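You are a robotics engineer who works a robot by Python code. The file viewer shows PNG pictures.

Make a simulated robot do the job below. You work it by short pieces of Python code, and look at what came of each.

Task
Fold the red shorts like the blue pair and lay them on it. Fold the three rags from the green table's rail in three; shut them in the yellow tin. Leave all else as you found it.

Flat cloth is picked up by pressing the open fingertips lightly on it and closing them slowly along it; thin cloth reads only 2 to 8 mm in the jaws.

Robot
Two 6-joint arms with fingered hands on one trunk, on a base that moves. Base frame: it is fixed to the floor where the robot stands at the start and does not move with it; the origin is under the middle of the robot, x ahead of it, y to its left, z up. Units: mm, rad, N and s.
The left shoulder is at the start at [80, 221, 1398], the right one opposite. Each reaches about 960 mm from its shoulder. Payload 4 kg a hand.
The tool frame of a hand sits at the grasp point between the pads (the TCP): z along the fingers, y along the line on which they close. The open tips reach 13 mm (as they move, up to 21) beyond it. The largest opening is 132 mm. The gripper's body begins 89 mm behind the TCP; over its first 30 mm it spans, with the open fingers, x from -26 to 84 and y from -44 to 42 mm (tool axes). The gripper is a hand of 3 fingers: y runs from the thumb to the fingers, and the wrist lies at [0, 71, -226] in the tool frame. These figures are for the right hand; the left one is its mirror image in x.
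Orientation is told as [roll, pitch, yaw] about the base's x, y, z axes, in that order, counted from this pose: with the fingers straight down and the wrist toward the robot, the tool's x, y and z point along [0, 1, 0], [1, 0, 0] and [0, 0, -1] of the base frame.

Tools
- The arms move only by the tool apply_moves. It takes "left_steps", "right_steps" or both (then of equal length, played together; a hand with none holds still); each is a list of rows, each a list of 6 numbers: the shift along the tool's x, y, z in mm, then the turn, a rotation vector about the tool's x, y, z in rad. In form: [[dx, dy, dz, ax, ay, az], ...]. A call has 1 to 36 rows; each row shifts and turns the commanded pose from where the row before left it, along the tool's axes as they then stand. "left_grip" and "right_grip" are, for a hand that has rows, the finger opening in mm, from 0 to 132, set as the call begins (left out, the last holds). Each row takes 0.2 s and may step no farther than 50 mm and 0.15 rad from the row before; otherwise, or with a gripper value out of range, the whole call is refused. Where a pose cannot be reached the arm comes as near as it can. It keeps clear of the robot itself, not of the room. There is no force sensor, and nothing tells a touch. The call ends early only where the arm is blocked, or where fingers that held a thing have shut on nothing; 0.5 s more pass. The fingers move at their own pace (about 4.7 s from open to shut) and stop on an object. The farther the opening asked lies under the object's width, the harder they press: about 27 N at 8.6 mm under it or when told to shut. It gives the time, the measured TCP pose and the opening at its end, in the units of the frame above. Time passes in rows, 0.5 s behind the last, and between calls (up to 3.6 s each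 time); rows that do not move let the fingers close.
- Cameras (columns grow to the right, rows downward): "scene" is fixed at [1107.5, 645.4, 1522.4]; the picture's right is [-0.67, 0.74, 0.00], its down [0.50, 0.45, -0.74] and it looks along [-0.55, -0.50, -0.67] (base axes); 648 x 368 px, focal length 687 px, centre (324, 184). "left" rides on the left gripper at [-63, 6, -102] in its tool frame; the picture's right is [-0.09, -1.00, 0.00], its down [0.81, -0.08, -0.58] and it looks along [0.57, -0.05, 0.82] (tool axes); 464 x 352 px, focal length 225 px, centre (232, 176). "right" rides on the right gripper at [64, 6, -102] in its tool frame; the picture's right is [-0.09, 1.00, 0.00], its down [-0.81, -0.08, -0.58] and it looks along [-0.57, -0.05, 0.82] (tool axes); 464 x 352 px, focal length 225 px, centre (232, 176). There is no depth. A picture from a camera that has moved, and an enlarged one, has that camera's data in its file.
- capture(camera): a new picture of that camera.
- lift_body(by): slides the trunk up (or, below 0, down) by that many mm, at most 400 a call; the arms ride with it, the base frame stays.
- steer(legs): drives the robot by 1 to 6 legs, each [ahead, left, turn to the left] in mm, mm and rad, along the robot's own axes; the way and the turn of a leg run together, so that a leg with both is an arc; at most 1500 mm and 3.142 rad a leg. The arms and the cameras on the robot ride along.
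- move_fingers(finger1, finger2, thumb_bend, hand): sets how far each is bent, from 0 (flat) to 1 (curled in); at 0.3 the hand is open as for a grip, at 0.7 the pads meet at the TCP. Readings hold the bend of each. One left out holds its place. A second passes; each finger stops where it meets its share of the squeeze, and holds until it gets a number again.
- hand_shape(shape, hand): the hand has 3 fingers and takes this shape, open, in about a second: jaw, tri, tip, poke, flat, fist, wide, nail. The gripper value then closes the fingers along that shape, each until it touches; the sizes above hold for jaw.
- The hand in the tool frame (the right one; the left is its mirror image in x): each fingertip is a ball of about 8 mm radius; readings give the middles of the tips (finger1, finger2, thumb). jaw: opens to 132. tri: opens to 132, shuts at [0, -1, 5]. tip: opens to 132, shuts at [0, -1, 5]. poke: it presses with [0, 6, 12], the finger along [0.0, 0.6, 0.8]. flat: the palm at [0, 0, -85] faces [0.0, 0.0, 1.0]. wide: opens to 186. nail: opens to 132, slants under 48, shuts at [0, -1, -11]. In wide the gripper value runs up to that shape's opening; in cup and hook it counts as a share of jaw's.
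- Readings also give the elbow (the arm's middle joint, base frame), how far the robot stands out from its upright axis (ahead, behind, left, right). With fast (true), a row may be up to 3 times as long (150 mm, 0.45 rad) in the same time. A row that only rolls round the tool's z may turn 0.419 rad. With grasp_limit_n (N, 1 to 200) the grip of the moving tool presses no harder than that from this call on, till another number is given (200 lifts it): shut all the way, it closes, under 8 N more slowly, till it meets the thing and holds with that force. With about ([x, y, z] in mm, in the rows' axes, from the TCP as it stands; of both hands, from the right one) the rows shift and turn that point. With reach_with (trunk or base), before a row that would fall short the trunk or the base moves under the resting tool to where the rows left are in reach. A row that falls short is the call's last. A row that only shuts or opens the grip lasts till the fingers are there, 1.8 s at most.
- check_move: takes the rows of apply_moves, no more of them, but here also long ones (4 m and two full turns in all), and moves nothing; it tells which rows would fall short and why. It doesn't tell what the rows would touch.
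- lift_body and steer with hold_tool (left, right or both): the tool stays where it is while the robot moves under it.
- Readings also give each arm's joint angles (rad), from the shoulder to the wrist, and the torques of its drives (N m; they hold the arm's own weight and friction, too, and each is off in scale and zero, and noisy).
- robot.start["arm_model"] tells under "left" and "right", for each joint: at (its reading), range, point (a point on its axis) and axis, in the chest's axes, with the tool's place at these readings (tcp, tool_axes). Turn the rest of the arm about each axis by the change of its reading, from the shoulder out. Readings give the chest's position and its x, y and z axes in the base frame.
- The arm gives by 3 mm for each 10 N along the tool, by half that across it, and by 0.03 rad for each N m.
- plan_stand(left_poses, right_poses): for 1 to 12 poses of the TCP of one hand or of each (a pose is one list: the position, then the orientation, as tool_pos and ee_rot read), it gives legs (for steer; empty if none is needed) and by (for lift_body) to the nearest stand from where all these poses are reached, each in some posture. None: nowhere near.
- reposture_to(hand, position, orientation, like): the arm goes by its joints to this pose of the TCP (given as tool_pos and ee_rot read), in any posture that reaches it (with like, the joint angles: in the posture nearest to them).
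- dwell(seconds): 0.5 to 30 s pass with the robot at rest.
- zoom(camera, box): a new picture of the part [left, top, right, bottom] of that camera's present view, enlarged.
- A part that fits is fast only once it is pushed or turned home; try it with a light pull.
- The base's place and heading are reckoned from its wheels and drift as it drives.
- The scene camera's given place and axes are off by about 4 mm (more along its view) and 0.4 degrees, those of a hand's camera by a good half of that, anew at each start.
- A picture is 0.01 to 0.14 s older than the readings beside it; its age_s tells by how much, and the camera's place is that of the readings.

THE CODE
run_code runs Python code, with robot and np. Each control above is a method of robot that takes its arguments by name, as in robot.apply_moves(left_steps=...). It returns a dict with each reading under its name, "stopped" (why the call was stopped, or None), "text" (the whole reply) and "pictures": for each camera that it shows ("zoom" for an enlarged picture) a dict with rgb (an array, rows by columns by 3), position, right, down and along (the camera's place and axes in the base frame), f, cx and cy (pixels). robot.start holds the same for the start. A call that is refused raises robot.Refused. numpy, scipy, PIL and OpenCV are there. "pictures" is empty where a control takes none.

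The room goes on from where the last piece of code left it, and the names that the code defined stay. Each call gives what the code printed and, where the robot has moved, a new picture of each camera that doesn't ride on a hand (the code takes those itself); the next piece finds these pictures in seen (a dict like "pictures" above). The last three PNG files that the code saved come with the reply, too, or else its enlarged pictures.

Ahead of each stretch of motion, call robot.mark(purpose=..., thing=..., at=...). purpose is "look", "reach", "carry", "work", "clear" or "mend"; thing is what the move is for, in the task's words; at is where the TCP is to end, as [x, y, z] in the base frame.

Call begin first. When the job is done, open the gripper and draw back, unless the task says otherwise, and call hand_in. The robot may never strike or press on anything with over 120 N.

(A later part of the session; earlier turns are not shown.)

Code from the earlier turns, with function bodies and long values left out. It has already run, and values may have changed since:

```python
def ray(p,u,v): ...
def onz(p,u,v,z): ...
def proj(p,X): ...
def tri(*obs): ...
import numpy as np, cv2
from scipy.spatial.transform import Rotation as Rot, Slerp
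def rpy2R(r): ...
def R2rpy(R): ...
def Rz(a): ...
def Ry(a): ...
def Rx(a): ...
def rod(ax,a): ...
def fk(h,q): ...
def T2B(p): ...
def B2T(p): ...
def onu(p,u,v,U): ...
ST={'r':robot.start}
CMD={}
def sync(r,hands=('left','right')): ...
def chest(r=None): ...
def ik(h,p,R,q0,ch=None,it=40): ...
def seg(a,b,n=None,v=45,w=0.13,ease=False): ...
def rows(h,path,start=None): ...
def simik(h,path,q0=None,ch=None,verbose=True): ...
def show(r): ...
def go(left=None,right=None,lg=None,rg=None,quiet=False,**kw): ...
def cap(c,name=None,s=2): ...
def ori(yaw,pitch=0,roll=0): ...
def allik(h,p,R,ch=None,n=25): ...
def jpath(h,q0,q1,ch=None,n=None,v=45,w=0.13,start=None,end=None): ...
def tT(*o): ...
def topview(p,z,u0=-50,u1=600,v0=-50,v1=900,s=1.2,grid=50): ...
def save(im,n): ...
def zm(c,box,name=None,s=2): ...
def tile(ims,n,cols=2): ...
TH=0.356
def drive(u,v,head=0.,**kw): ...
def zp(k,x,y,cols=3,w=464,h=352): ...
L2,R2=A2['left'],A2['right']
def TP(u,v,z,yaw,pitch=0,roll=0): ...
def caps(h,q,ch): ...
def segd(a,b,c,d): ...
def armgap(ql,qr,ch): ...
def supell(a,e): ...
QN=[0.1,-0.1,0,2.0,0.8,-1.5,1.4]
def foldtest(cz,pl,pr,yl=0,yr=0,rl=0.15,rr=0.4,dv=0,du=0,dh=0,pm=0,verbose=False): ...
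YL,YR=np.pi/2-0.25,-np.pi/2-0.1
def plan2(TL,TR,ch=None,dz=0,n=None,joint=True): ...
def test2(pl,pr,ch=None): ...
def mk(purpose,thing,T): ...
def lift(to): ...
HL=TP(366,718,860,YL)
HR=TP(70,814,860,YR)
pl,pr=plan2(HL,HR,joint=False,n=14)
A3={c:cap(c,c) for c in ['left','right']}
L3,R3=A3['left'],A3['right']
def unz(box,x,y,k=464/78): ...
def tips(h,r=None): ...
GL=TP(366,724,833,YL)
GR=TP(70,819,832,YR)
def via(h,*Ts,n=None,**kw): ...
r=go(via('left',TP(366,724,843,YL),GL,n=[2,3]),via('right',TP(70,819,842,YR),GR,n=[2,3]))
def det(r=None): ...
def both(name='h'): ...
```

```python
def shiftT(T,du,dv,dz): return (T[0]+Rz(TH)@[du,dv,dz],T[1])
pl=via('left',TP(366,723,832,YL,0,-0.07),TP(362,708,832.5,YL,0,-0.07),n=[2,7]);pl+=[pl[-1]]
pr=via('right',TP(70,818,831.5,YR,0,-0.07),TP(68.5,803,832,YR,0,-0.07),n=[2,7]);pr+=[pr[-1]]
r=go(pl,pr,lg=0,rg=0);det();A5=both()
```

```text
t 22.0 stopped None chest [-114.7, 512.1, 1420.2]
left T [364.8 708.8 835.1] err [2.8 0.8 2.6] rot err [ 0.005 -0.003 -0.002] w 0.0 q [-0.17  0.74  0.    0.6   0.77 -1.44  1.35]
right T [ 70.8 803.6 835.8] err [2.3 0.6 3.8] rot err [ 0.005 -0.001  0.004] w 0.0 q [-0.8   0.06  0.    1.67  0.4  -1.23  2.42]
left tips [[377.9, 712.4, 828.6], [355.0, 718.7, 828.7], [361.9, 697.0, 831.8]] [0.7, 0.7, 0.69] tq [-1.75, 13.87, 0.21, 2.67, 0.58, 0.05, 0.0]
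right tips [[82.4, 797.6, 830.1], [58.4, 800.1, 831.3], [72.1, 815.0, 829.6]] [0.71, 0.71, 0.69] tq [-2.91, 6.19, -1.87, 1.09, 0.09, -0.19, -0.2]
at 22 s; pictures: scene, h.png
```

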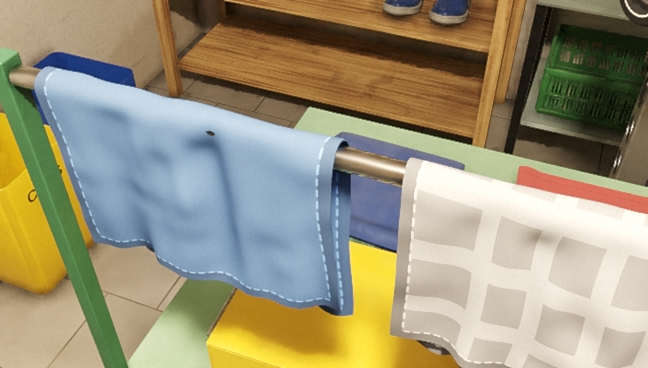

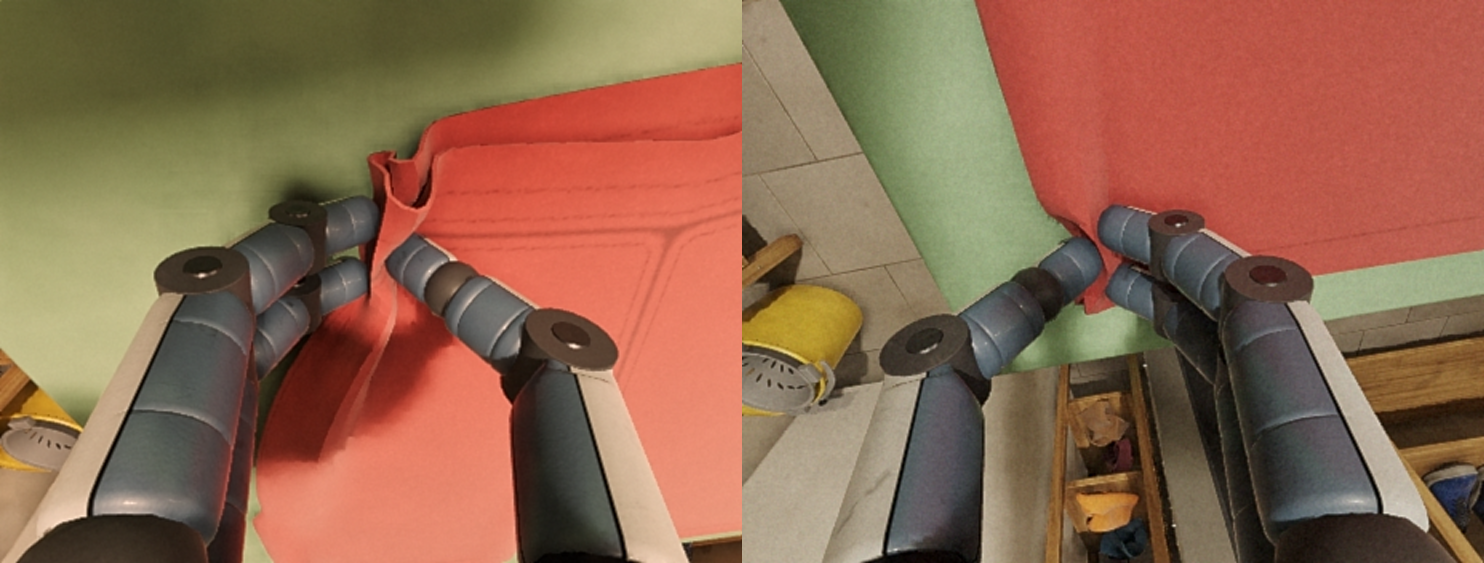

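```python
def pinchzoom(name='z',box=(165,85,305,191)):
    Z=[zm(c,box) for c in ['left','right']];tile([cv2.resize(z['rgb'],None,fx=1.5,fy=1.5,interpolation=cv2.INTER_CUBIC) for z in Z],name);return Z
Z=pinchzoom(box=(165,90,305,196))
print(r['text'])
```

```text
clock: 22.0
left_tool_pos: [496.3, 768.8, 835.1]
left_ee_rot: [-0.021, 0.063, 1.674]
left_width: 0.0
left_shape: jaw
left_bend: [0.7, 0.7, 0.69]
left_fingertips: [[-11.6, 7.2, 6.3], [12.1, 7.6, 5.7], [0.0, -11.9, 4.1]]
left_joint angles: [-0.171, 0.745, 0.0, 0.599, 0.768, -1.44, 1.349]
left_joint torques: [-1.75, 13.87, 0.21, 2.67, 0.58, 0.05, 0.0]
left_elbow: [162.0, 795.0, 1170.0]
right_tool_pos: [187.7, 755.2, 835.8]
right_ee_rot: [0.009, -0.065, -1.311]
right_width: 0.0
right_shape: jaw
right_bend: [0.71, 0.71, 0.69]
right_fingertips: [[12.0, 4.5, 6.1], [-12.1, 4.4, 4.7], [0.1, -11.9, 5.4]]
right_joint angles: [-0.805, 0.061, 0.0, 1.672, 0.4, -1.234, 2.421]
right_joint torques: [-2.91, 6.19, -1.87, 1.09, 0.09, -0.19, -0.2]
right_elbow: [59.0, 386.0, 1048.0]
left joints allow a turn about the tool's z of: [0.175, -0.524]
right joints allow a turn about the tool's z of: [0.349, -0.873]
trunk travel left (down, up): [-673.0, 167.0]
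robot x, y, heading: [-115.6, 513.6, 0.346]
stands out: [750.0, 290.0, 300.0, 320.0]
chest position: [-114.7, 512.1, 1420.2]
chest axes: [[0.9409, 0.3386, -0.001], [-0.3386, 0.9409, -0.0002], [0.0009, 0.0005, 1.0]]
at 23 s; pictures: z.png
```

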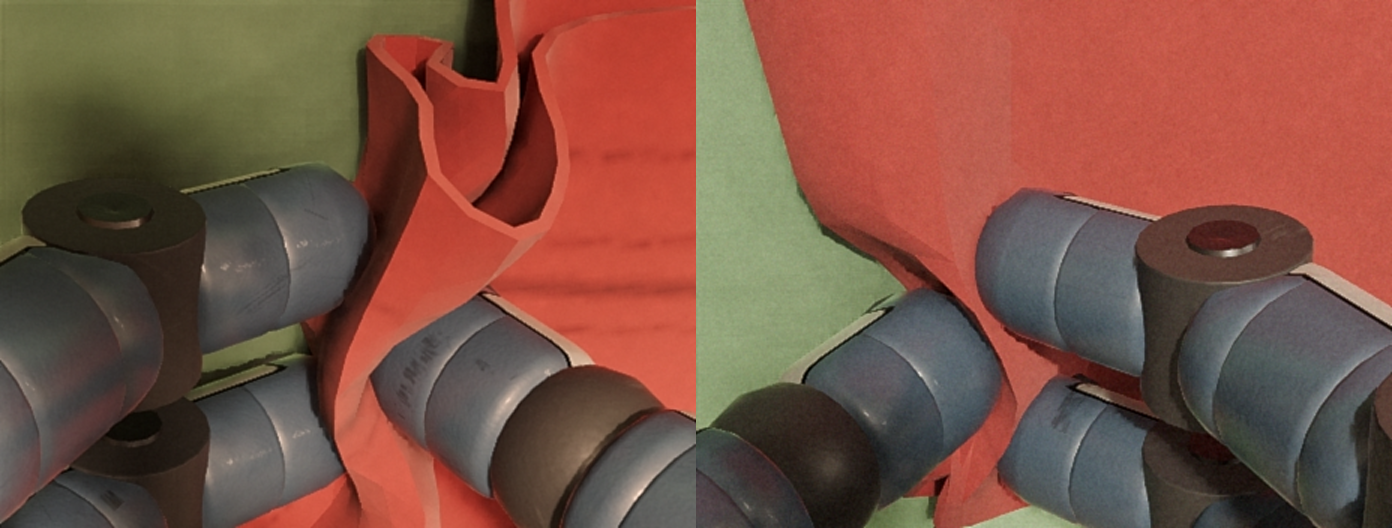

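```python
def fold1(a):
    s=a/np.pi;x,z=supell(a,1.7 if a<np.pi/2 else 1.25)
    rl=114.5 if x>0 else 103.5;rr=203 if x>0 else 193
    L=TP(362-4*s,593.5+rl*x,833+z*88+11*s,YL+0.45*s,-0.40*s,-0.07*(1-s)-0.18*np.sin(2*a)*(a<np.pi/2)+0.25*s*s)
    R=TP(68.5-6*s,600+rr*x,832+z*178+15*s,YR+0.15*s,-0.35*min(1,1.6*s),-0.07+0.42*min(1,3*s))
    return L,R
AA=np.r_[0.03,0.08,np.linspace(0.16,np.pi-0.16,20),np.pi-0.08,np.pi-0.03,np.pi]
FL=[fold1(a)[0] for a in AA];FR=[fold1(a)[1] for a in AA]
test2(FL,FR)
print(np.array([B2T(p) for p,R in FR]).round().T)
print(robot.check_move(left_steps=rows('left',FL),right_steps=rows('right',FR))['text'])
```

```text
left n 25 maxerr 0.2 minmarg [1.19 1.34 0.41 1.96 0.53 0.84] maxstep 0.11 end [-0.68  0.83  0.    0.44  0.14 -0.62  2.16]
right n 25 maxerr 0.2 minmarg [1.06 0.75 0.13 1.72 0.01 0.58] maxstep 0.13 end [ 0.72 -0.26  0.    1.87  1.05 -2.    0.98]
gap [ 35.  32.  32.  31.  26.  31.  44.  57.  68.  76.  85.  93. 105. 121. 133. 142. 151. 156. 160. 163. 162. 162. 162. 162. 161.]
[[  68.   68.   68.   68.   68.   67.   67.   67.   66.   66.   66.   66.   65.   65.   65.   65.   64.   64.   64.   63.   63.   63.   63.   63.   63.]
 [ 803.  801.  798.  788.  774.  758.  739.  719.  696.  671.  644.  615.  586.  561.  539.  520.  502.  486.  470.  454.  437.  421.  413.  409.  407.]
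 [ 837.  847.  861.  886.  909.  931.  950.  968.  984.  998. 1009. 1016. 1013.  999.  985.  971.  957.  942.  927.  911.  893.  873.  860.  852.  847.]]
right hand would fall short: row 16 (row 16: the arm would meet the robot's body; short by 15.0 mm and 0.0 rad; another posture of the arm reaches the last pose; with reach_with the robot looks for a place from which the rows are in reach)
left fingertips at the last pose, as now bent (base frame): [[575.0, 573.0, 844.0], [556.0, 563.0, 834.0], [573.0, 554.0, 838.0]]
right fingertips at the last pose, as now bent (base frame): [[333.0, 383.0, 845.0], [311.0, 377.0, 837.0], [317.0, 392.0, 846.0]]
at 23 s; pictures: scene
```

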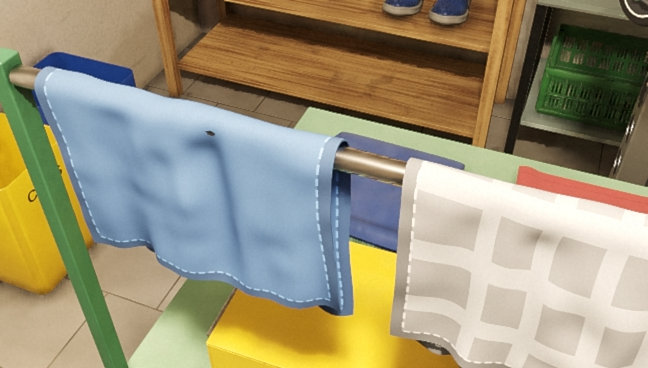

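```python
def chk(pl=None,pr=None):
    a={}
    n=max(len(pl or []),len(pr or []))
    if pl: a['left_steps']=rows('left',list(pl)+[pl[-1]]*(n-len(pl)))[:36]
    if pr: a['right_steps']=rows('right',list(pr)+[pr[-1]]*(n-len(pr)))[:36]
    t=robot.check_move(**a)['text'];return '\n'.join(l for l in t.split('\n') if 'fingertips' not in l)
def fold1(a,pr=-0.35,rr_=0.42,yy=0.15):
    s=a/np.pi;x,z=supell(a,1.7 if a<np.pi/2 else 1.25)
    rl=114.5 if x>0 else 103.5;rr=203 if x>0 else 193
    L=TP(362-4*s,593.5+rl*x,833+z*88+11*s,YL+0.45*s,-0.40*s,-0.07*(1-s)-0.18*np.sin(2*a)*(a<np.pi/2)+0.25*s*s)
    R=TP(68.5-6*s,600+rr*x,832+z*178+15*s,YR+yy*s,pr*min(1,1.6*s),-0.07+rr_*min(1,3*s))
    return L,R
for kw in [dict(pr=-0.28,rr_=0.3,yy=0.25),dict(pr=-0.3,rr_=0.25,yy=0.2),dict(pr=-0.22,rr_=0.25,yy=0.1),dict(pr=-0.3,rr_=0.35,yy=0.2)]:
    FL=[fold1(a,**kw)[0] for a in AA];FR=[fold1(a,**kw)[1] for a in AA]
    print(kw,chk(FL,FR));test2(FL,FR)
```

```text
{'pr': -0.28, 'rr_': 0.3, 'yy': 0.25} every row is in reach
left n 25 maxerr 0.2 minmarg [1.19 1.34 0.41 1.96 0.53 0.84] maxstep 0.11 end [-0.68  0.83  0.    0.44  0.14 -0.62  2.16]
right n 25 maxerr 3.0 minmarg [1.06 0.82 0.12 1.85 0.   0.58] maxstep 0.12 end [ 0.61 -0.25  0.    1.92  0.91 -2.01  0.98]
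gap [ 34.  30.  28.  25.  20.  21.  31.  44.  57.  65.  74.  82.  94. 109. 120. 127. 132. 135. 139. 143. 145. 143. 143. 143. 143.]
{'pr': -0.3, 'rr_': 0.25, 'yy': 0.2} every row is in reach
left n 25 maxerr 0.2 minmarg [1.19 1.34 0.41 1.96 0.53 0.84] maxstep 0.11 end [-0.68  0.83  0.    0.44  0.14 -0.62  2.16]
right n 25 maxerr 0.1 minmarg [1.06 0.79 0.1  1.9  0.05 0.58] maxstep 0.12 end [ 0.6  -0.28  0.    1.96  0.88 -1.95  1.  ]
gap [ 34.  29.  26.  23.  18.  18.  27.  39.  52.  61.  70.  78.  91. 106. 118. 125. 130. 134. 137. 142. 144. 145. 144. 144. 144.]
{'pr': -0.22, 'rr_': 0.25, 'yy': 0.1} every row is in reach
left n 25 maxerr 0.2 minmarg [1.19 1.34 0.41 1.96 0.53 0.84] maxstep 0.11 end [-0.68  0.83  0.    0.44  0.14 -0.62  2.16]
right n 25 maxerr 0.1 minmarg [1.06 0.83 0.12 1.9  0.06 0.58] maxstep 0.11 end [ 0.58 -0.26  0.    1.95  0.89 -1.94  1.15]
gap [ 34.  29.  26.  23.  17.  17.  25.  38.  51.  60.  68.  76.  88. 103. 114. 123. 129. 133. 137. 141. 140. 140. 140. 140. 140.]
{'pr': -0.3, 'rr_': 0.35, 'yy': 0.2} every row is in reach
left n 25 maxerr 0.2 minmarg [1.19 1.34 0.41 1.96 0.53 0.84] maxstep 0.11 end [-0.68  0.83  0.    0.44  0.14 -0.62  2.16]
right n 25 maxerr 0.7 minmarg [1.06 0.8  0.13 1.79 0.   0.58] maxstep 0.12 end [ 0.66 -0.25  0.    1.9   0.97 -2.01  0.99]
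gap [ 35.  31.  29.  28.  22.  25.  36.  50.  62.  70.  79.  86.  99. 114. 125. 135. 140. 144. 147. 151. 151. 151. 150. 150. 150.]
at 23 s; pictures: scene
```

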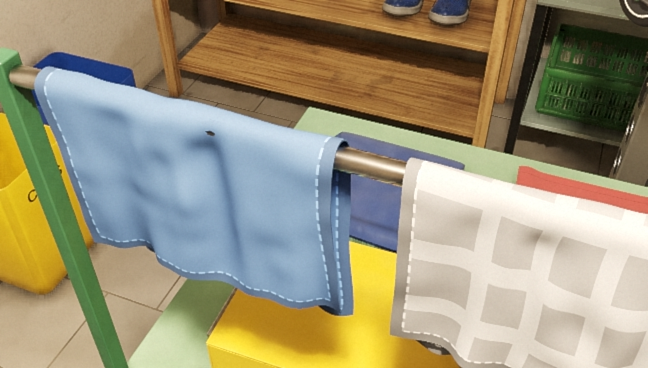

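```python
kw=dict(pr=-0.29,rr_=0.31,yy=0.18)
FL=[fold1(a,**kw)[0] for a in AA];FR=[fold1(a,**kw)[1] for a in AA]
print(chk(FL,FR))
mk('work','red shorts',FR[-1])
r=go(FL[:6],FR[:6]);det();A6=both()
```

```text
every row is in reach
t 25.2 stopped None chest [-112.8, 512.7, 1420.2]
left T [362.6 682.4 881. ] err [ 1.4 -0.1 -1.5] rot err [ 0.002 -0.001 -0.002] w 0.0 q [-0.17  0.58  0.    0.99  0.9  -1.47  1.5 ]
right T [ 68.5 757.1 929.3] err [ 1.1 -0.7 -1.4] rot err [-0.003 -0.001 -0.005] w 0.0 q [-0.67 -0.09  0.    2.08  0.53 -1.36  2.33]
left tips [[376.3, 684.4, 876.4], [352.5, 687.5, 874.0], [361.2, 672.1, 880.1]] [0.71, 0.71, 0.69] tq [0.56, 17.66, 0.61, 5.35, 0.95, 0.25, 0.0]
right tips [[80.6, 752.9, 924.7], [56.6, 756.7, 923.4], [70.0, 768.4, 926.6]] [0.72, 0.72, 0.69] tq [-2.91, 7.96, -1.48, 5.65, 0.56, 0.5, -0.15]
at 25 s; pictures: scene, h.png
```

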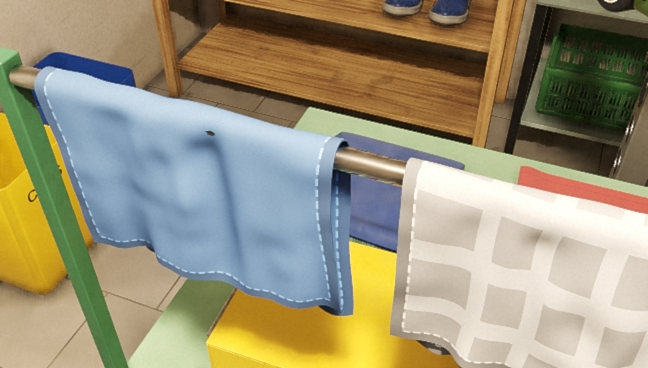

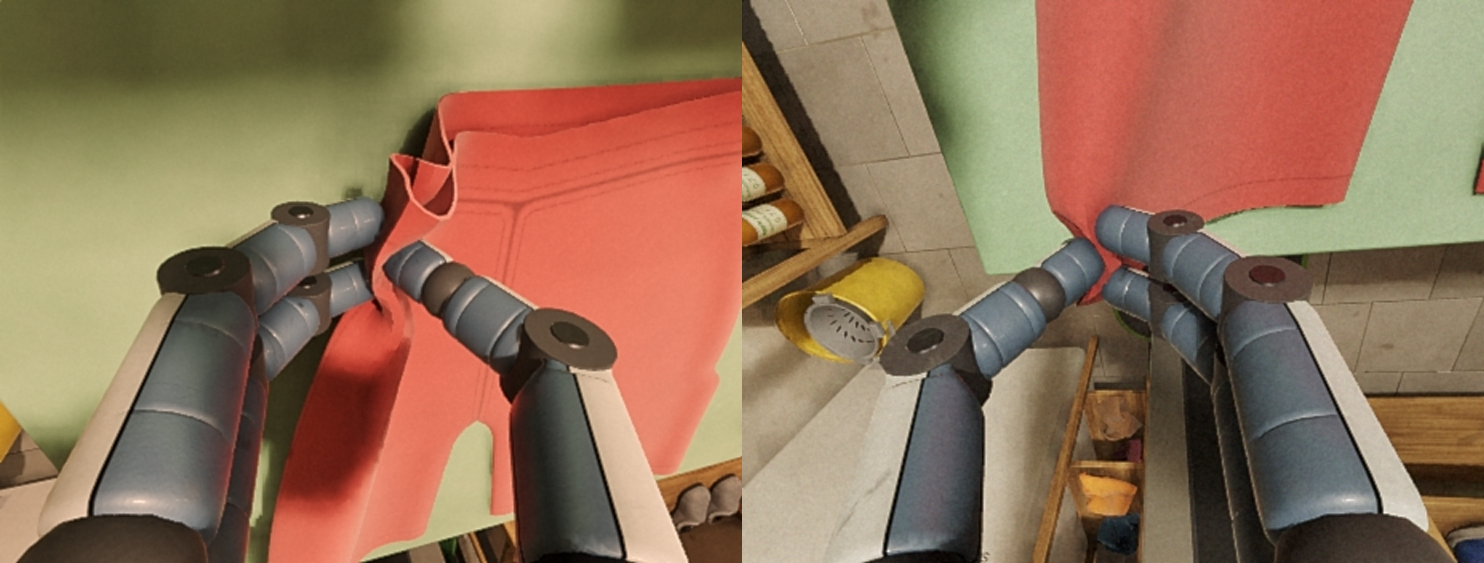

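```python
r=go(FL[6:20],FR[6:20]);det();A7=both()
tile([topview(A7['left'],824,u0=0,u1=460,v0=320,v1=700,s=1.8),topview(A7['right'],824,u0=0,u1=460,v0=320,v1=700,s=1.8)],'top')
```

```text
t 29.4 stopped None chest [-113.0, 511.1, 1420.2]
left T [359.3 514.6 873.3] err [ 0.7 -0.3 -1.9] rot err [-0.001  0.002 -0.005] w 0.0 q [-0.61  0.67  0.    0.84  0.28 -0.91  2.06]
right T [ 65.2 452.1 910.3] err [ 1.8 -1.4 -0.9] rot err [ 0.004 -0.001 -0.001] w 0.0 q [ 0.51 -0.32  0.    2.16  1.02 -1.95  1.27]
left tips [[372.1, 521.8, 872.6], [349.7, 519.2, 865.4], [361.7, 506.1, 869.4]] [0.71, 0.71, 0.69] tq [0.92, 18.63, 0.16, 5.49, 0.14, 0.65, -0.08]
right tips [[78.3, 449.4, 908.1], [55.0, 451.6, 901.9], [66.2, 463.7, 909.2]] [0.72, 0.72, 0.69] tq [-3.12, 3.91, -1.39, 4.93, 0.82, 0.02, -0.23]
at 29 s; pictures: scene, h.png, top.png
```

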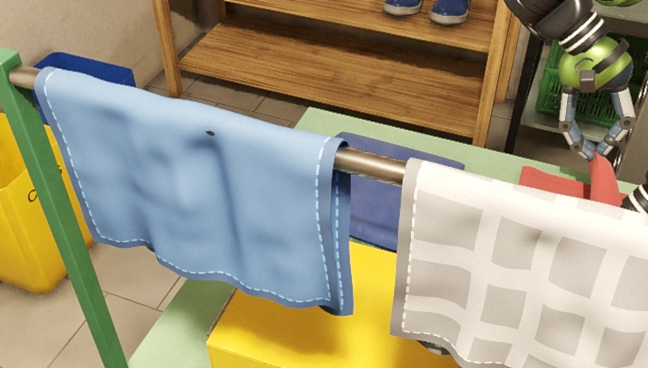

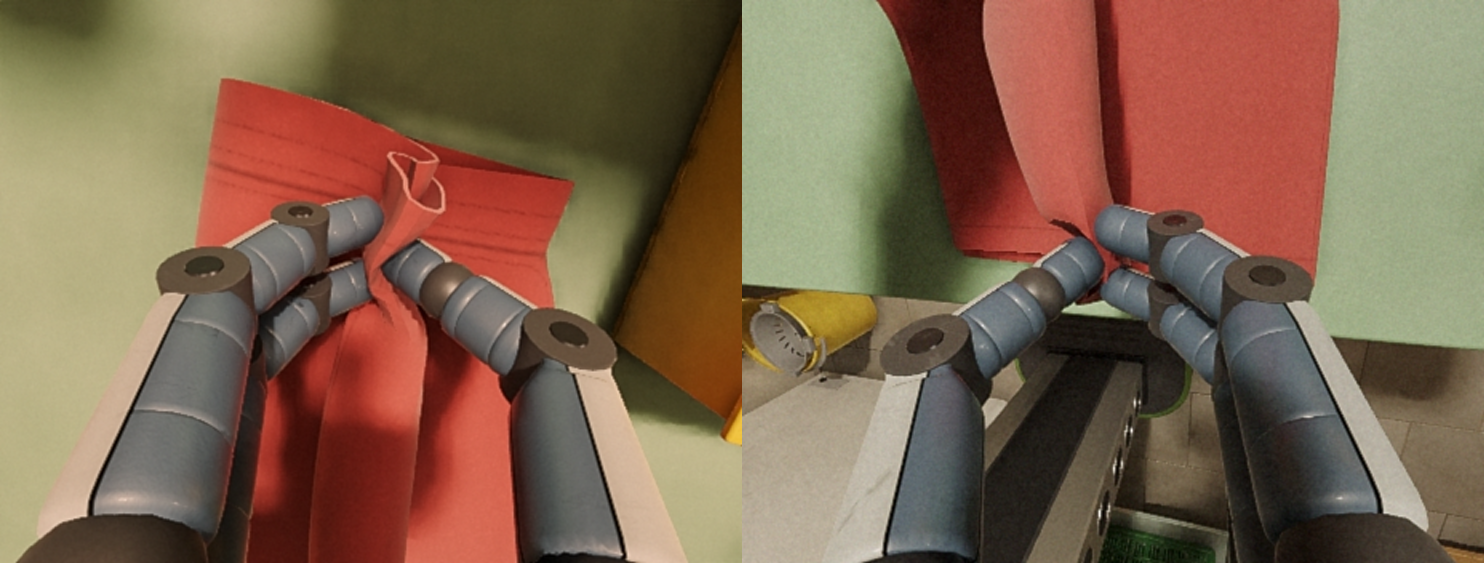

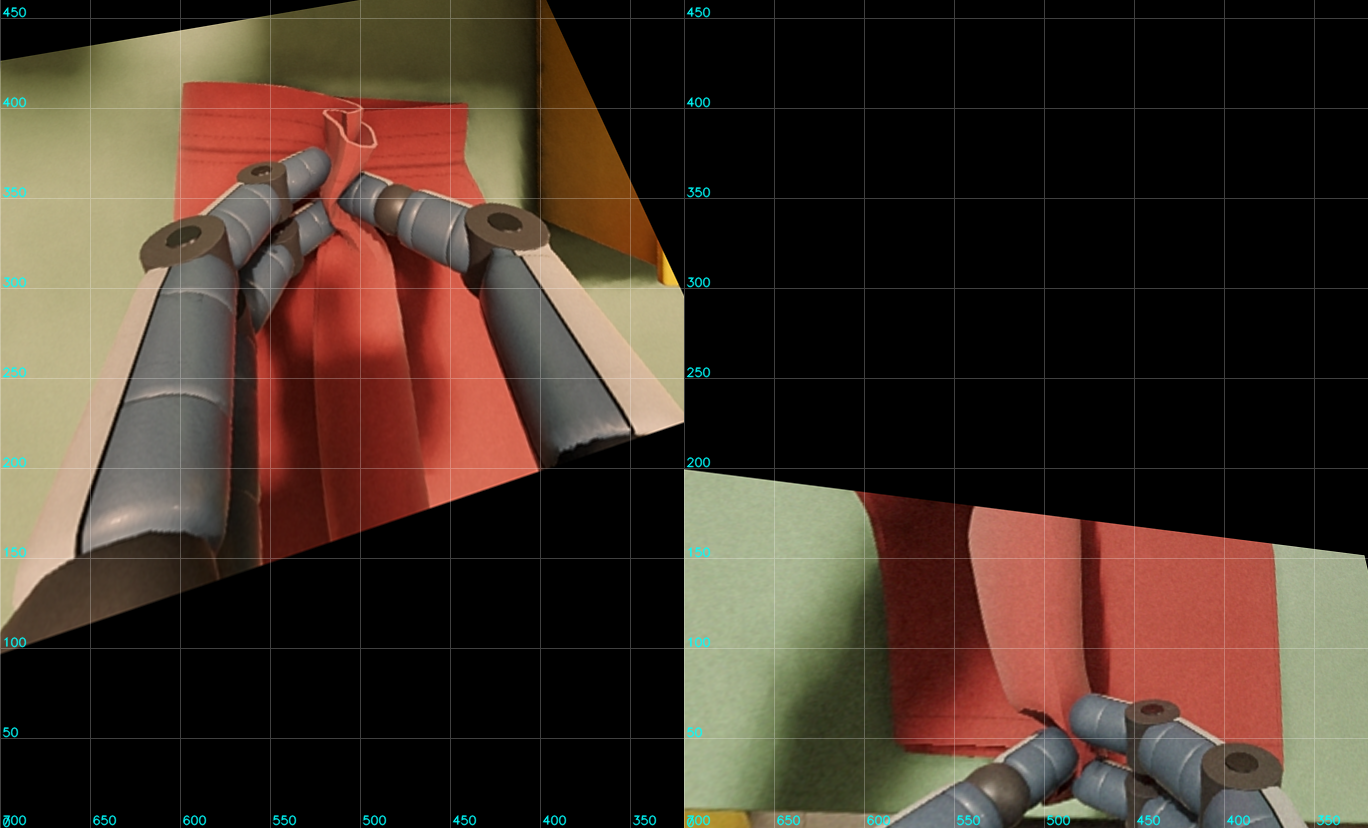

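```python
FR2=[shiftT(T,0,3,0) for T in FR[20:]]
r=go(FL[20:],FR2,quiet=True)
mk('clear','red shorts',shiftT(FR2[-1],0,-10,70))
a,b=CMD['left'],CMD['right']
pl=[shiftT(a,0,-2*k,0.5*k) for k in range(1,6)]+[shiftT(a,0,-12,12),shiftT(a,0,-12,32),shiftT(a,-4,-10,62),shiftT(a,-10,-4,95)]
pr=[shiftT(b,0,-2*k,0.5*k) for k in range(1,6)]+[shiftT(b,0,-12,12),shiftT(b,4,-14,32),shiftT(b,14,-14,62),shiftT(b,30,-14,95)]
print(chk(pl,pr))
r=go(pl,pr,lg=36,rg=36);A8=both()
tile([topview(A8['left'],824,u0=0,u1=460,v0=320,v1=700,s=1.8),topview(A8['right'],824,u0=0,u1=460,v0=320,v1=700,s=1.8)],'top')
```

```text
right hand would fall short: row 7, 8, 9 (row 7: joint 5 at its end (1 is at the shoulder); short by 22.0 mm and 0.0 rad; the last pose is in reach with the trunk moved by 100.0 mm; with reach_with the robot looks for a place from which the rows are in reach)
t 33.0 stopped None chest [-112.7, 511.0, 1420.2]
left T [359.2 478.8 873.1] err [ 11.2  -7.2 -65.9] rot err [ 0.002  0.002 -0.001] w 35.5 q [-0.7   0.78  0.    0.63  0.1  -0.76  2.22]
right T [ 66.1 398.5 856.5] err [-26.4   2.5 -85.5] rot err [-0.007 -0.005 -0.007] w 37.1 q [ 0.66 -0.26  0.    1.95  0.94 -2.01  1.03]
at 33 s; pictures: scene, h.png, top.png
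```

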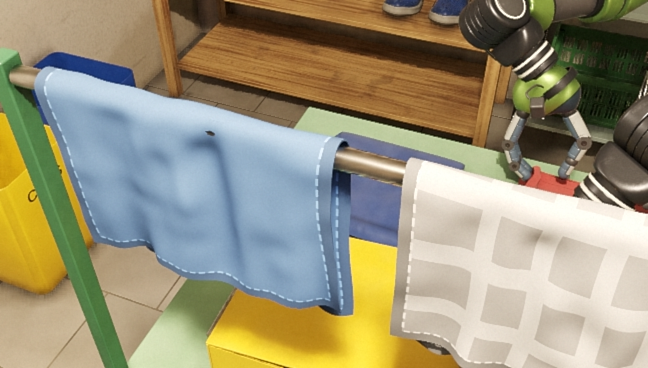

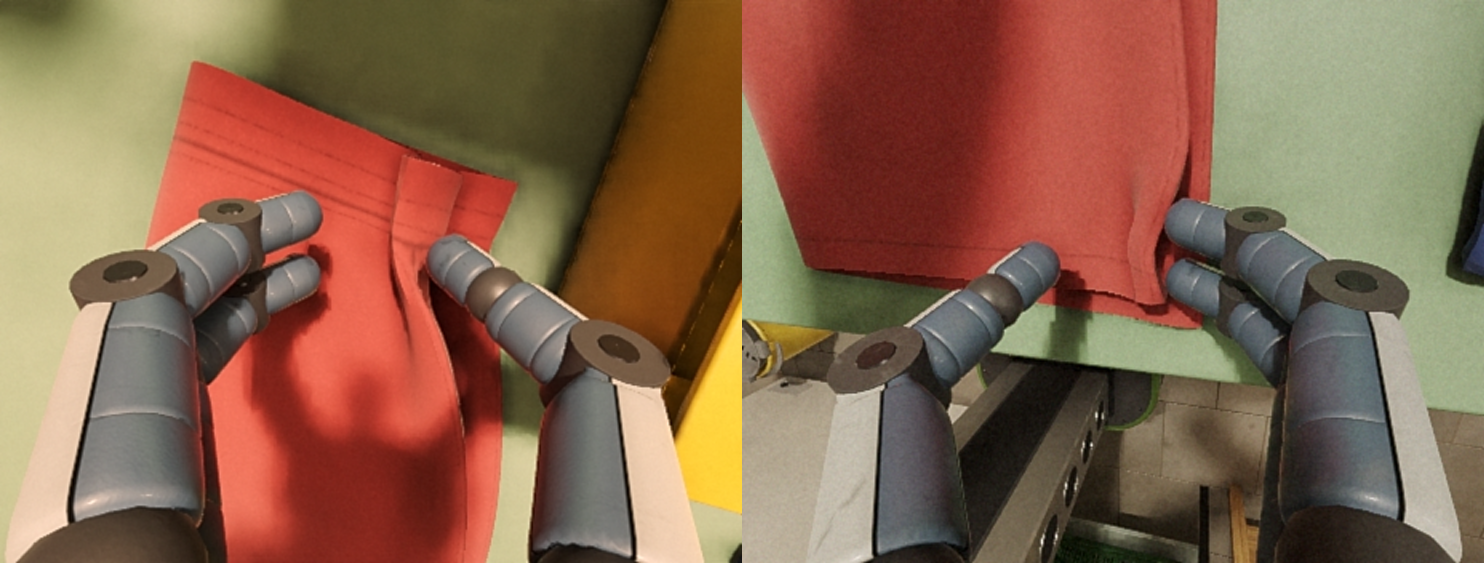

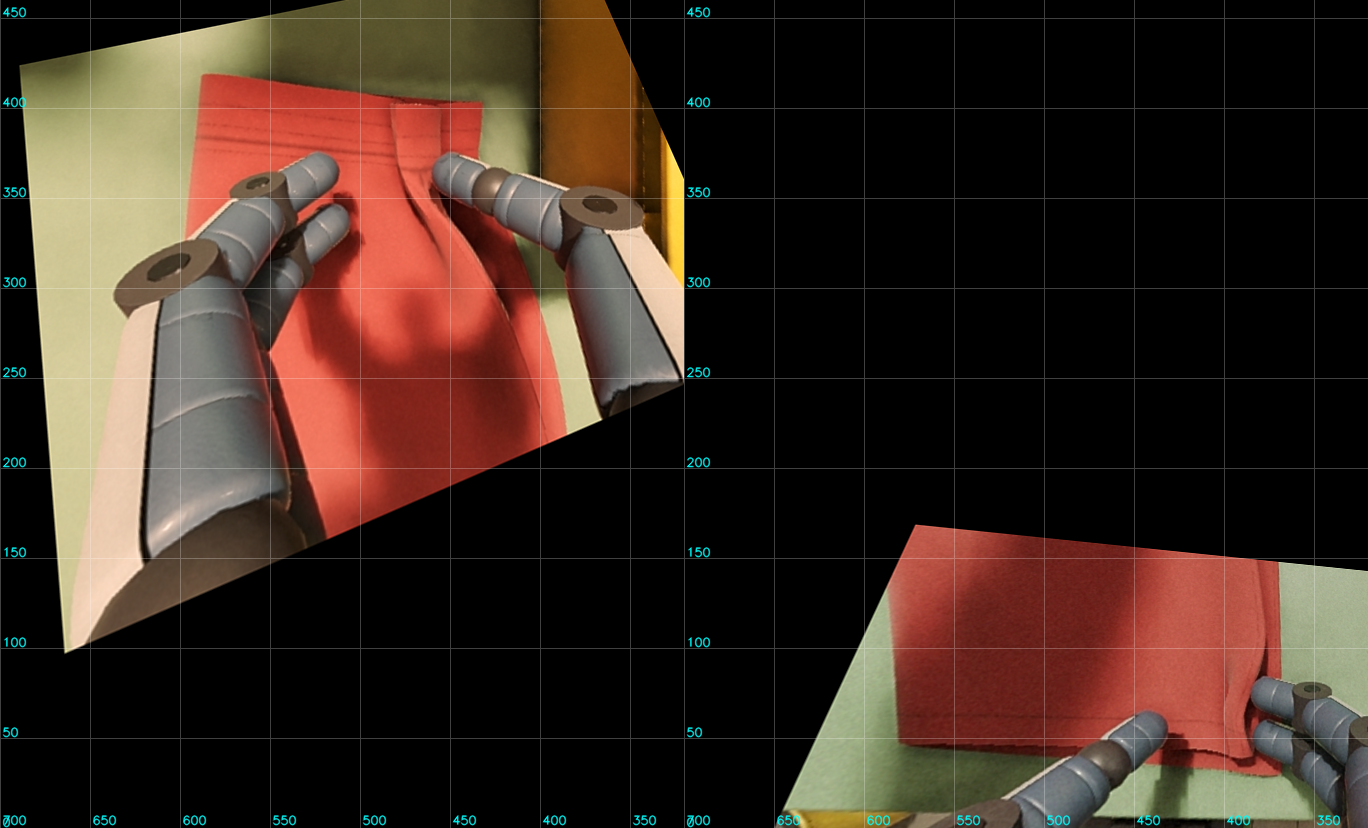

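```python
print(r['text'][:400])
sync(r)
def go(left=None,right=None,lg=None,rg=None,quiet=False,force=False,**kw):
    n=max(len(left or []),len(right or []))
    paths={}
    for h,pa in (('left',left),('right',right)):
        if pa: paths[h]=list(pa)+[pa[-1]]*(n-len(pa))
    if not force:
        t=chk(paths.get('left'),paths.get('right'))
        if 'every row is in reach' not in t: raise RuntimeError('not run: '+t)
    for s in range(0,n,36):
        a=dict(kw)
        for h,pa in paths.items():
            a[h+'_steps']=rows(h,pa[s:s+36])
            g=lg if h=='left' else rg
            if g is not None and s==0: a[h+'_grip']=g
        r=robot.apply_moves(**a);ST['r']=r
        for h,pa in paths.items(): CMD[h]=pa[s:s+36][-1]
        bad=max(np.linalg.norm(np.array(r[h+'_tool_pos'])-CMD[h][0]) for h in paths)
        if r['stopped'] or bad>14:
            print('STOPPED/SHORT',r['text'][:500]);show(r);sync(r,list(paths));raise RuntimeError('ended early')
    if not quiet: show(r)
    return r
def smooth(h,Ts,v=42,w=0.125,n=None,start=None):
    # rounded path through waypoints (Chaikin-like corner cutting), resampled evenly
    pts=[start or CMD[h]]+list(Ts);dense=[pts[0]]
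    for a,b in zip(pts[:-1],pts[1:]): dense+=seg(a,b,v=4,w=0.012)
    Pp=np.array([p for p,R in dense]);Qq=np.array([Rot.from_matrix(R).as_quat() for p,R in dense])
    for i in range(1,len(Qq)):
        if Qq[i]@Qq[i-1]<0: Qq[i]*=-1
    N=len(Pp);P2=Pp.copy();Q2=Qq.copy()
    for i in range(N):
        k=min(8,i,N-1-i);P2[i]=Pp[i-k:i+k+1].mean(0);Q2[i]=Qq[i-k:i+k+1].mean(0)
    Rs=Rot.from_quat(Q2)
    c=np.r_[0,np.cumsum(np.maximum(np.linalg.norm(np.diff(P2,axis=0),axis=1)/v,(Rs[:-1].inv()*Rs[1:]).magnitude()/w))]
    n=n or max(1,int(np.ceil(c[-1])))
    out=[]
    for k in range(1,n+1):
        x=np.interp(c[-1]*k/n,c+np.arange(N)*1e-9,np.arange(N));i=min(int(x),N-2);f=x-i
        out.append((P2[i]*(1-f)+P2[i+1]*f,Rot.from_quat(Q2[i]*(1-f)+Q2[i+1]*f).as_matrix()))
    out[-1]=pts[-1];return out
def smooth2(TL,TR,**kw):
    n=max(len(smooth('left',TL,**kw)),len(smooth('right',TR,**kw)))
    return smooth('left',TL,n=n,**kw),smooth('right',TR,n=n,**kw)
TL=[TP(350,482,935,YL+0.4,-0.42,0.15),TP(230,800,1060,np.pi/2,-0.6,0)]
TR=[TP(85,402,920,-np.pi/2,-0.4,0.05),TP(230,590,1060,-np.pi/2,-0.6,0)]
pl,pr=smooth2(TL,TR);test2(pl,pr);print(chk(pl,pr))
mk('clear','red shorts',TL[-1])
r=go(pl,pr,lg=46,rg=46);A9=both()
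tile([topview(A9['left'],826,u0=0,u1=460,v0=320,v1=700,s=1.8),topview(A9['right'],826,u0=0,u1=460,v0=320,v1=700,s=1.8)],'top')
```

```text
clock: 33.0
left_tool_pos: [571.2, 551.3, 873.1]
left_ee_rot: [-0.438, -0.171, 2.112]
left_width: 35.5
left_shape: jaw
left_bend: [0.59, 0.59, 0.6]
left_fingertips: [[-11.9, 25.8, 5.3], [12.5, 25.9, 5.7], [-0.2, -25.6, 4.0]]
left_joint angles: [-0.696, 0.78, 0.0, 0.628, 0.103, -0.757, 2.218]
left_joint torques: [-0.87, 21.62, 0.87, 6.11, 0.49, 1.0, -0.01]
left_elbow: [157.0, 646.0, 1181.0]
right_t
left n 10 maxerr 0.1 minmarg [1.19 1.16 0.28 2.21 0.38 0.83] maxstep 0.27 end [-0.07  0.01  0.    2.29  0.65 -1.63  1.7 ]
right n 10 maxerr 0.0 minmarg [1.27 0.85 0.25 1.94 0.06 1.23] maxstep 0.11 end [-0.2   0.04  0.    2.26  0.58 -1.58  1.77]
gap [142. 131. 114. 100.  94.  91.  88.  92. 101. 114.]
every row is in reach
t 36.5 stopped None chest [-113.7, 512.2, 1420.2]
left T [ 229.7  799.9 1060.8] err [-0.3 -0.1  0.8] rot err [ 0.001 -0.004  0.003] w 46.0 q [-0.09  0.    0.    2.31  0.64 -1.63  1.72]
right T [ 228.2  589.6 1060.9] err [-1.8 -0.4  0.9] rot err [ 0.005  0.002 -0.002] w 46.4 q [-0.19  0.02  0.    2.28  0.59 -1.59  1.77]
at 36 s; pictures: scene, h.png, top.png
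```

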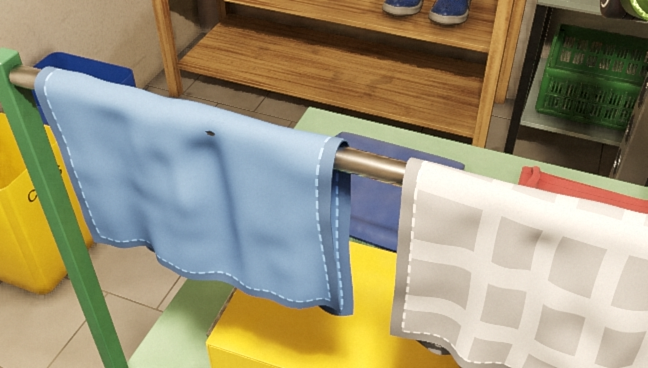

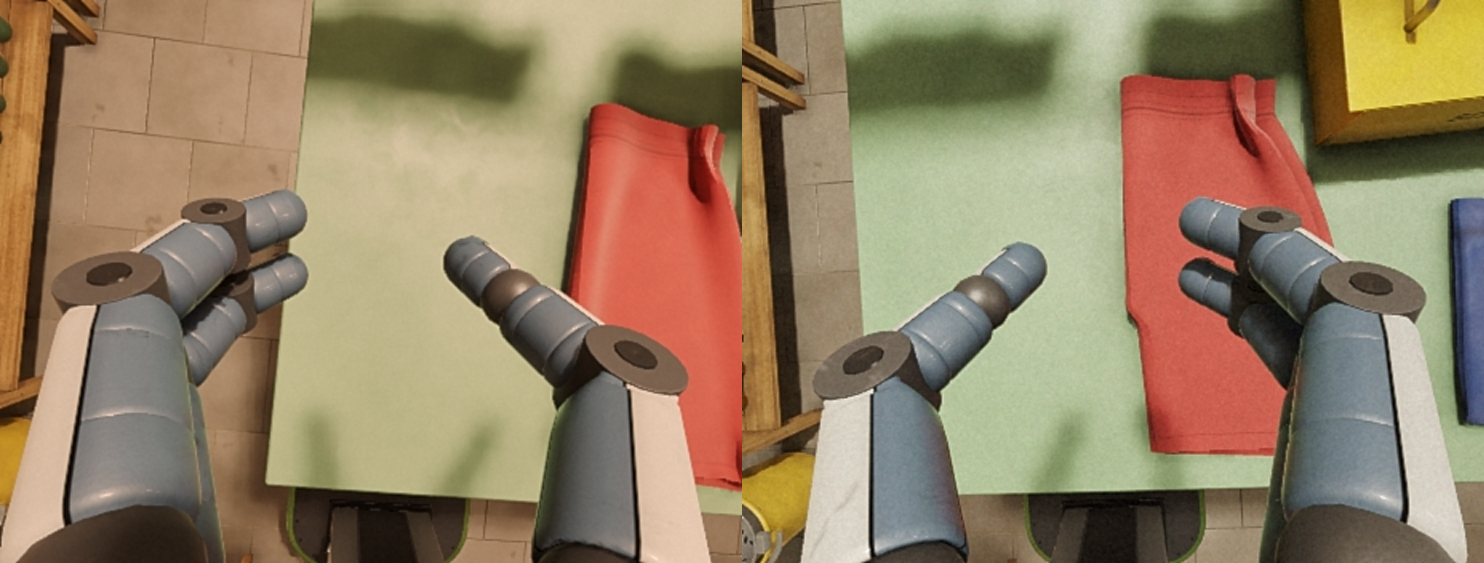

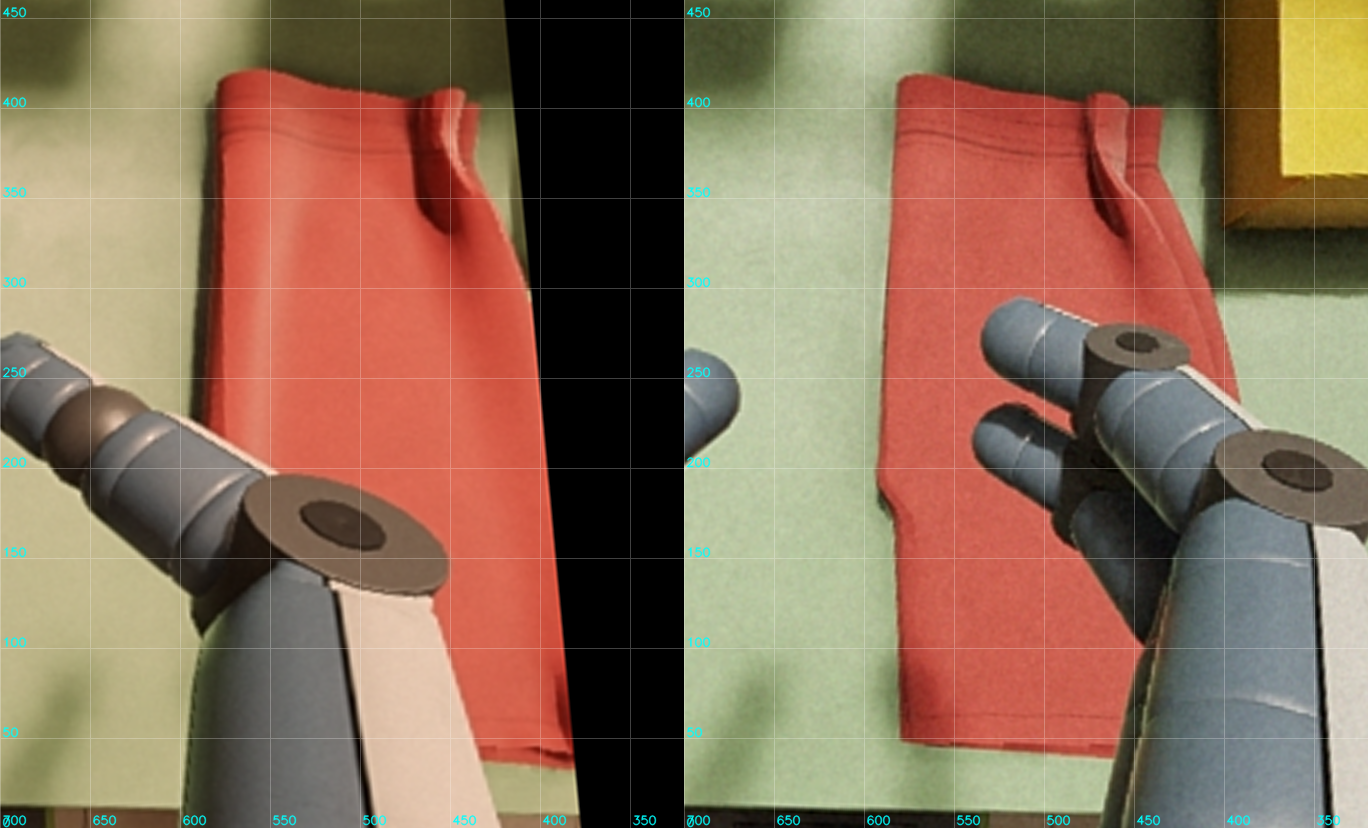

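```python
Z=[zm('left',[386,60,464,135]),zm('right',[275,35,353,110]),zm('scene',[490,140,598,221]),zm('left',[386,265,464,330])]
tile([z['rgb'] for z in Z],'z',2);print([z['rgb'].shape for z in Z])
```

```text
[(352, 464, 3), (352, 464, 3), (368, 648, 3), (352, 464, 3)]
at 36 s; pictures: z.png
```

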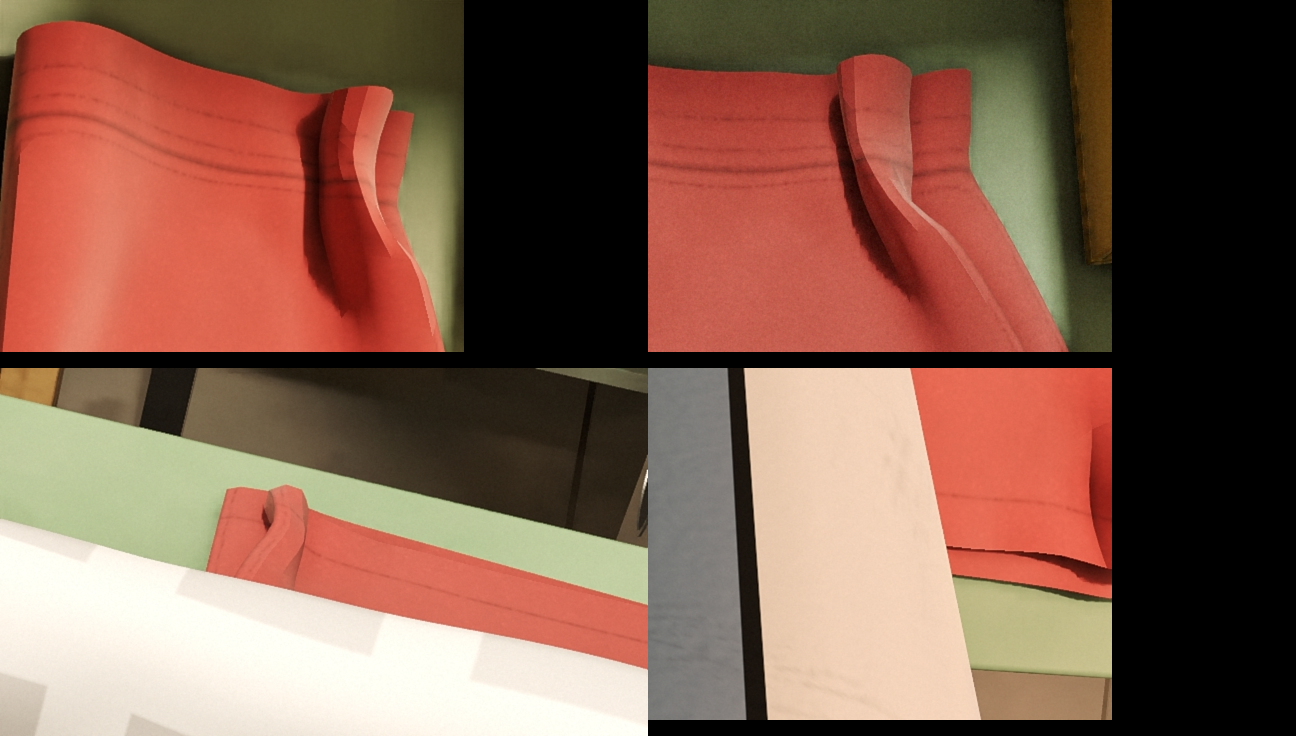

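```python
c,C=chest()
for cz in [1480,1520]:
  for bv in [370,400]:
    ch=(T2B([-298,bv,cz]),Rz(TH))
    Ls=via('left',TP(227,578,838,np.pi/2,0,-0.2),TP(227,575,1060,np.pi/2,-0.3,-0.2),TP(230,270,1060,np.pi/2,-0.3,-0.2),TP(85,270,875,np.pi/2,-0.2,-0.2),n=[1,4,5,5])
    Rs=via('right',TP(227,405,838,-np.pi/2,0,0.2),TP(227,408,1060,-np.pi/2,-0.3,0.2),TP(230,103,1060,-np.pi/2,-0.3,0.2),TP(85,103,875,-np.pi/2,-0.2,0.2),n=[1,4,5,5])
    print(cz,bv);Ql,El=simik('left',Ls,QN,ch);Qr,Er=simik('right',Rs,QN,ch);print(np.round([armgap(a,b,ch) for a,b in zip(Ql,Qr)]))
```

```text
1480 370
left n 15 maxerr 0.1 minmarg [1.2  1.02 0.54 1.86 0.15 0.92] maxstep 0.26 end [-0.67 -0.13  0.    1.73  0.69 -0.95  1.96]
right n 15 maxerr 0.1 minmarg [1.33 0.95 0.54 1.82 0.06 0.99] maxstep 0.26 end [ 0.54 -0.2   0.    1.8   0.89 -1.87  1.13]
[113. 111. 109. 107. 105. 105. 105. 105. 105. 105. 105. 106. 106. 106. 106.]
1480 400
left n 15 maxerr 0.1 minmarg [1.13 1.08 0.54 1.89 0.2  0.88] maxstep 0.25 end [-0.73 -0.08  0.    1.68  0.65 -0.91  2.03]
right n 15 maxerr 0.1 minmarg [1.25 0.99 0.54 1.8  0.01 1.03] maxstep 0.26 end [ 0.62 -0.16  0.    1.76  0.88 -1.93  1.08]
[113. 111. 109. 107. 105. 105. 105. 105. 105. 105. 105. 106. 106. 106. 106.]
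1520 370
left n 15 maxerr 0.1 minmarg [1.2  1.04 0.62 1.89 0.21 0.98] maxstep 0.30 end [-0.67 -0.11  0.    1.6   0.75 -0.86  1.87]
right n 15 maxerr 0.1 minmarg [1.33 0.97 0.62 1.86 0.12 1.06] maxstep 0.31 end [ 0.54 -0.19  0.    1.67  0.87 -1.79  1.04]
[113. 111. 109. 107. 105. 105. 105. 105. 105. 105. 105. 106. 106. 106. 106.]
1520 400
left n 15 maxerr 0.1 minmarg [1.13 1.09 0.61 1.91 0.27 0.95] maxstep 0.30 end [-0.73 -0.06  0.    1.55  0.72 -0.82  1.93]
right n 15 maxerr 0.1 minmarg [1.25 1.01 0.61 1.84 0.07 1.1 ] maxstep 0.30 end [ 0.62 -0.14  0.    1.63  0.85 -1.85  0.99]
[113. 111. 109. 107. 105. 105. 105. 105. 105. 105. 105. 106. 106. 106. 106.]
at 36 s; pictures: none, as the robot has not moved
```

```python
mk('reach','red shorts',TP(230,500,1150,0))
lift(1510)
r=drive(-300,380);show(r)
A10=both()
tile([topview(A10['left'],826,u0=-20,u1=460,v0=20,v1=700,s=1.3),topview(A10['right'],826,u0=-20,u1=460,v0=20,v1=700,s=1.3)],'top')
```

```text
leg [  -0.83  -302.845] 0.010000000000000009 base now [-302.482  375.764    0.   ] -0.0030000000000000027 None
t 40.7 stopped None chest [-10.0, 224.8, 1509.3]
left T [ 225.8  497.9 1150.7] err [0. 0. 0.] rot err [0. 0. 0.] w 46.0 q [-0.09  0.    0.    2.31  0.64 -1.63  1.72]
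right T [ 225.7  287.8 1150.6] err [0. 0. 0.] rot err [0. 0. 0.] w 46.4 q [-0.19  0.02  0.    2.29  0.59 -1.59  1.77]
at 41 s; pictures: scene, h.png, top.png
```

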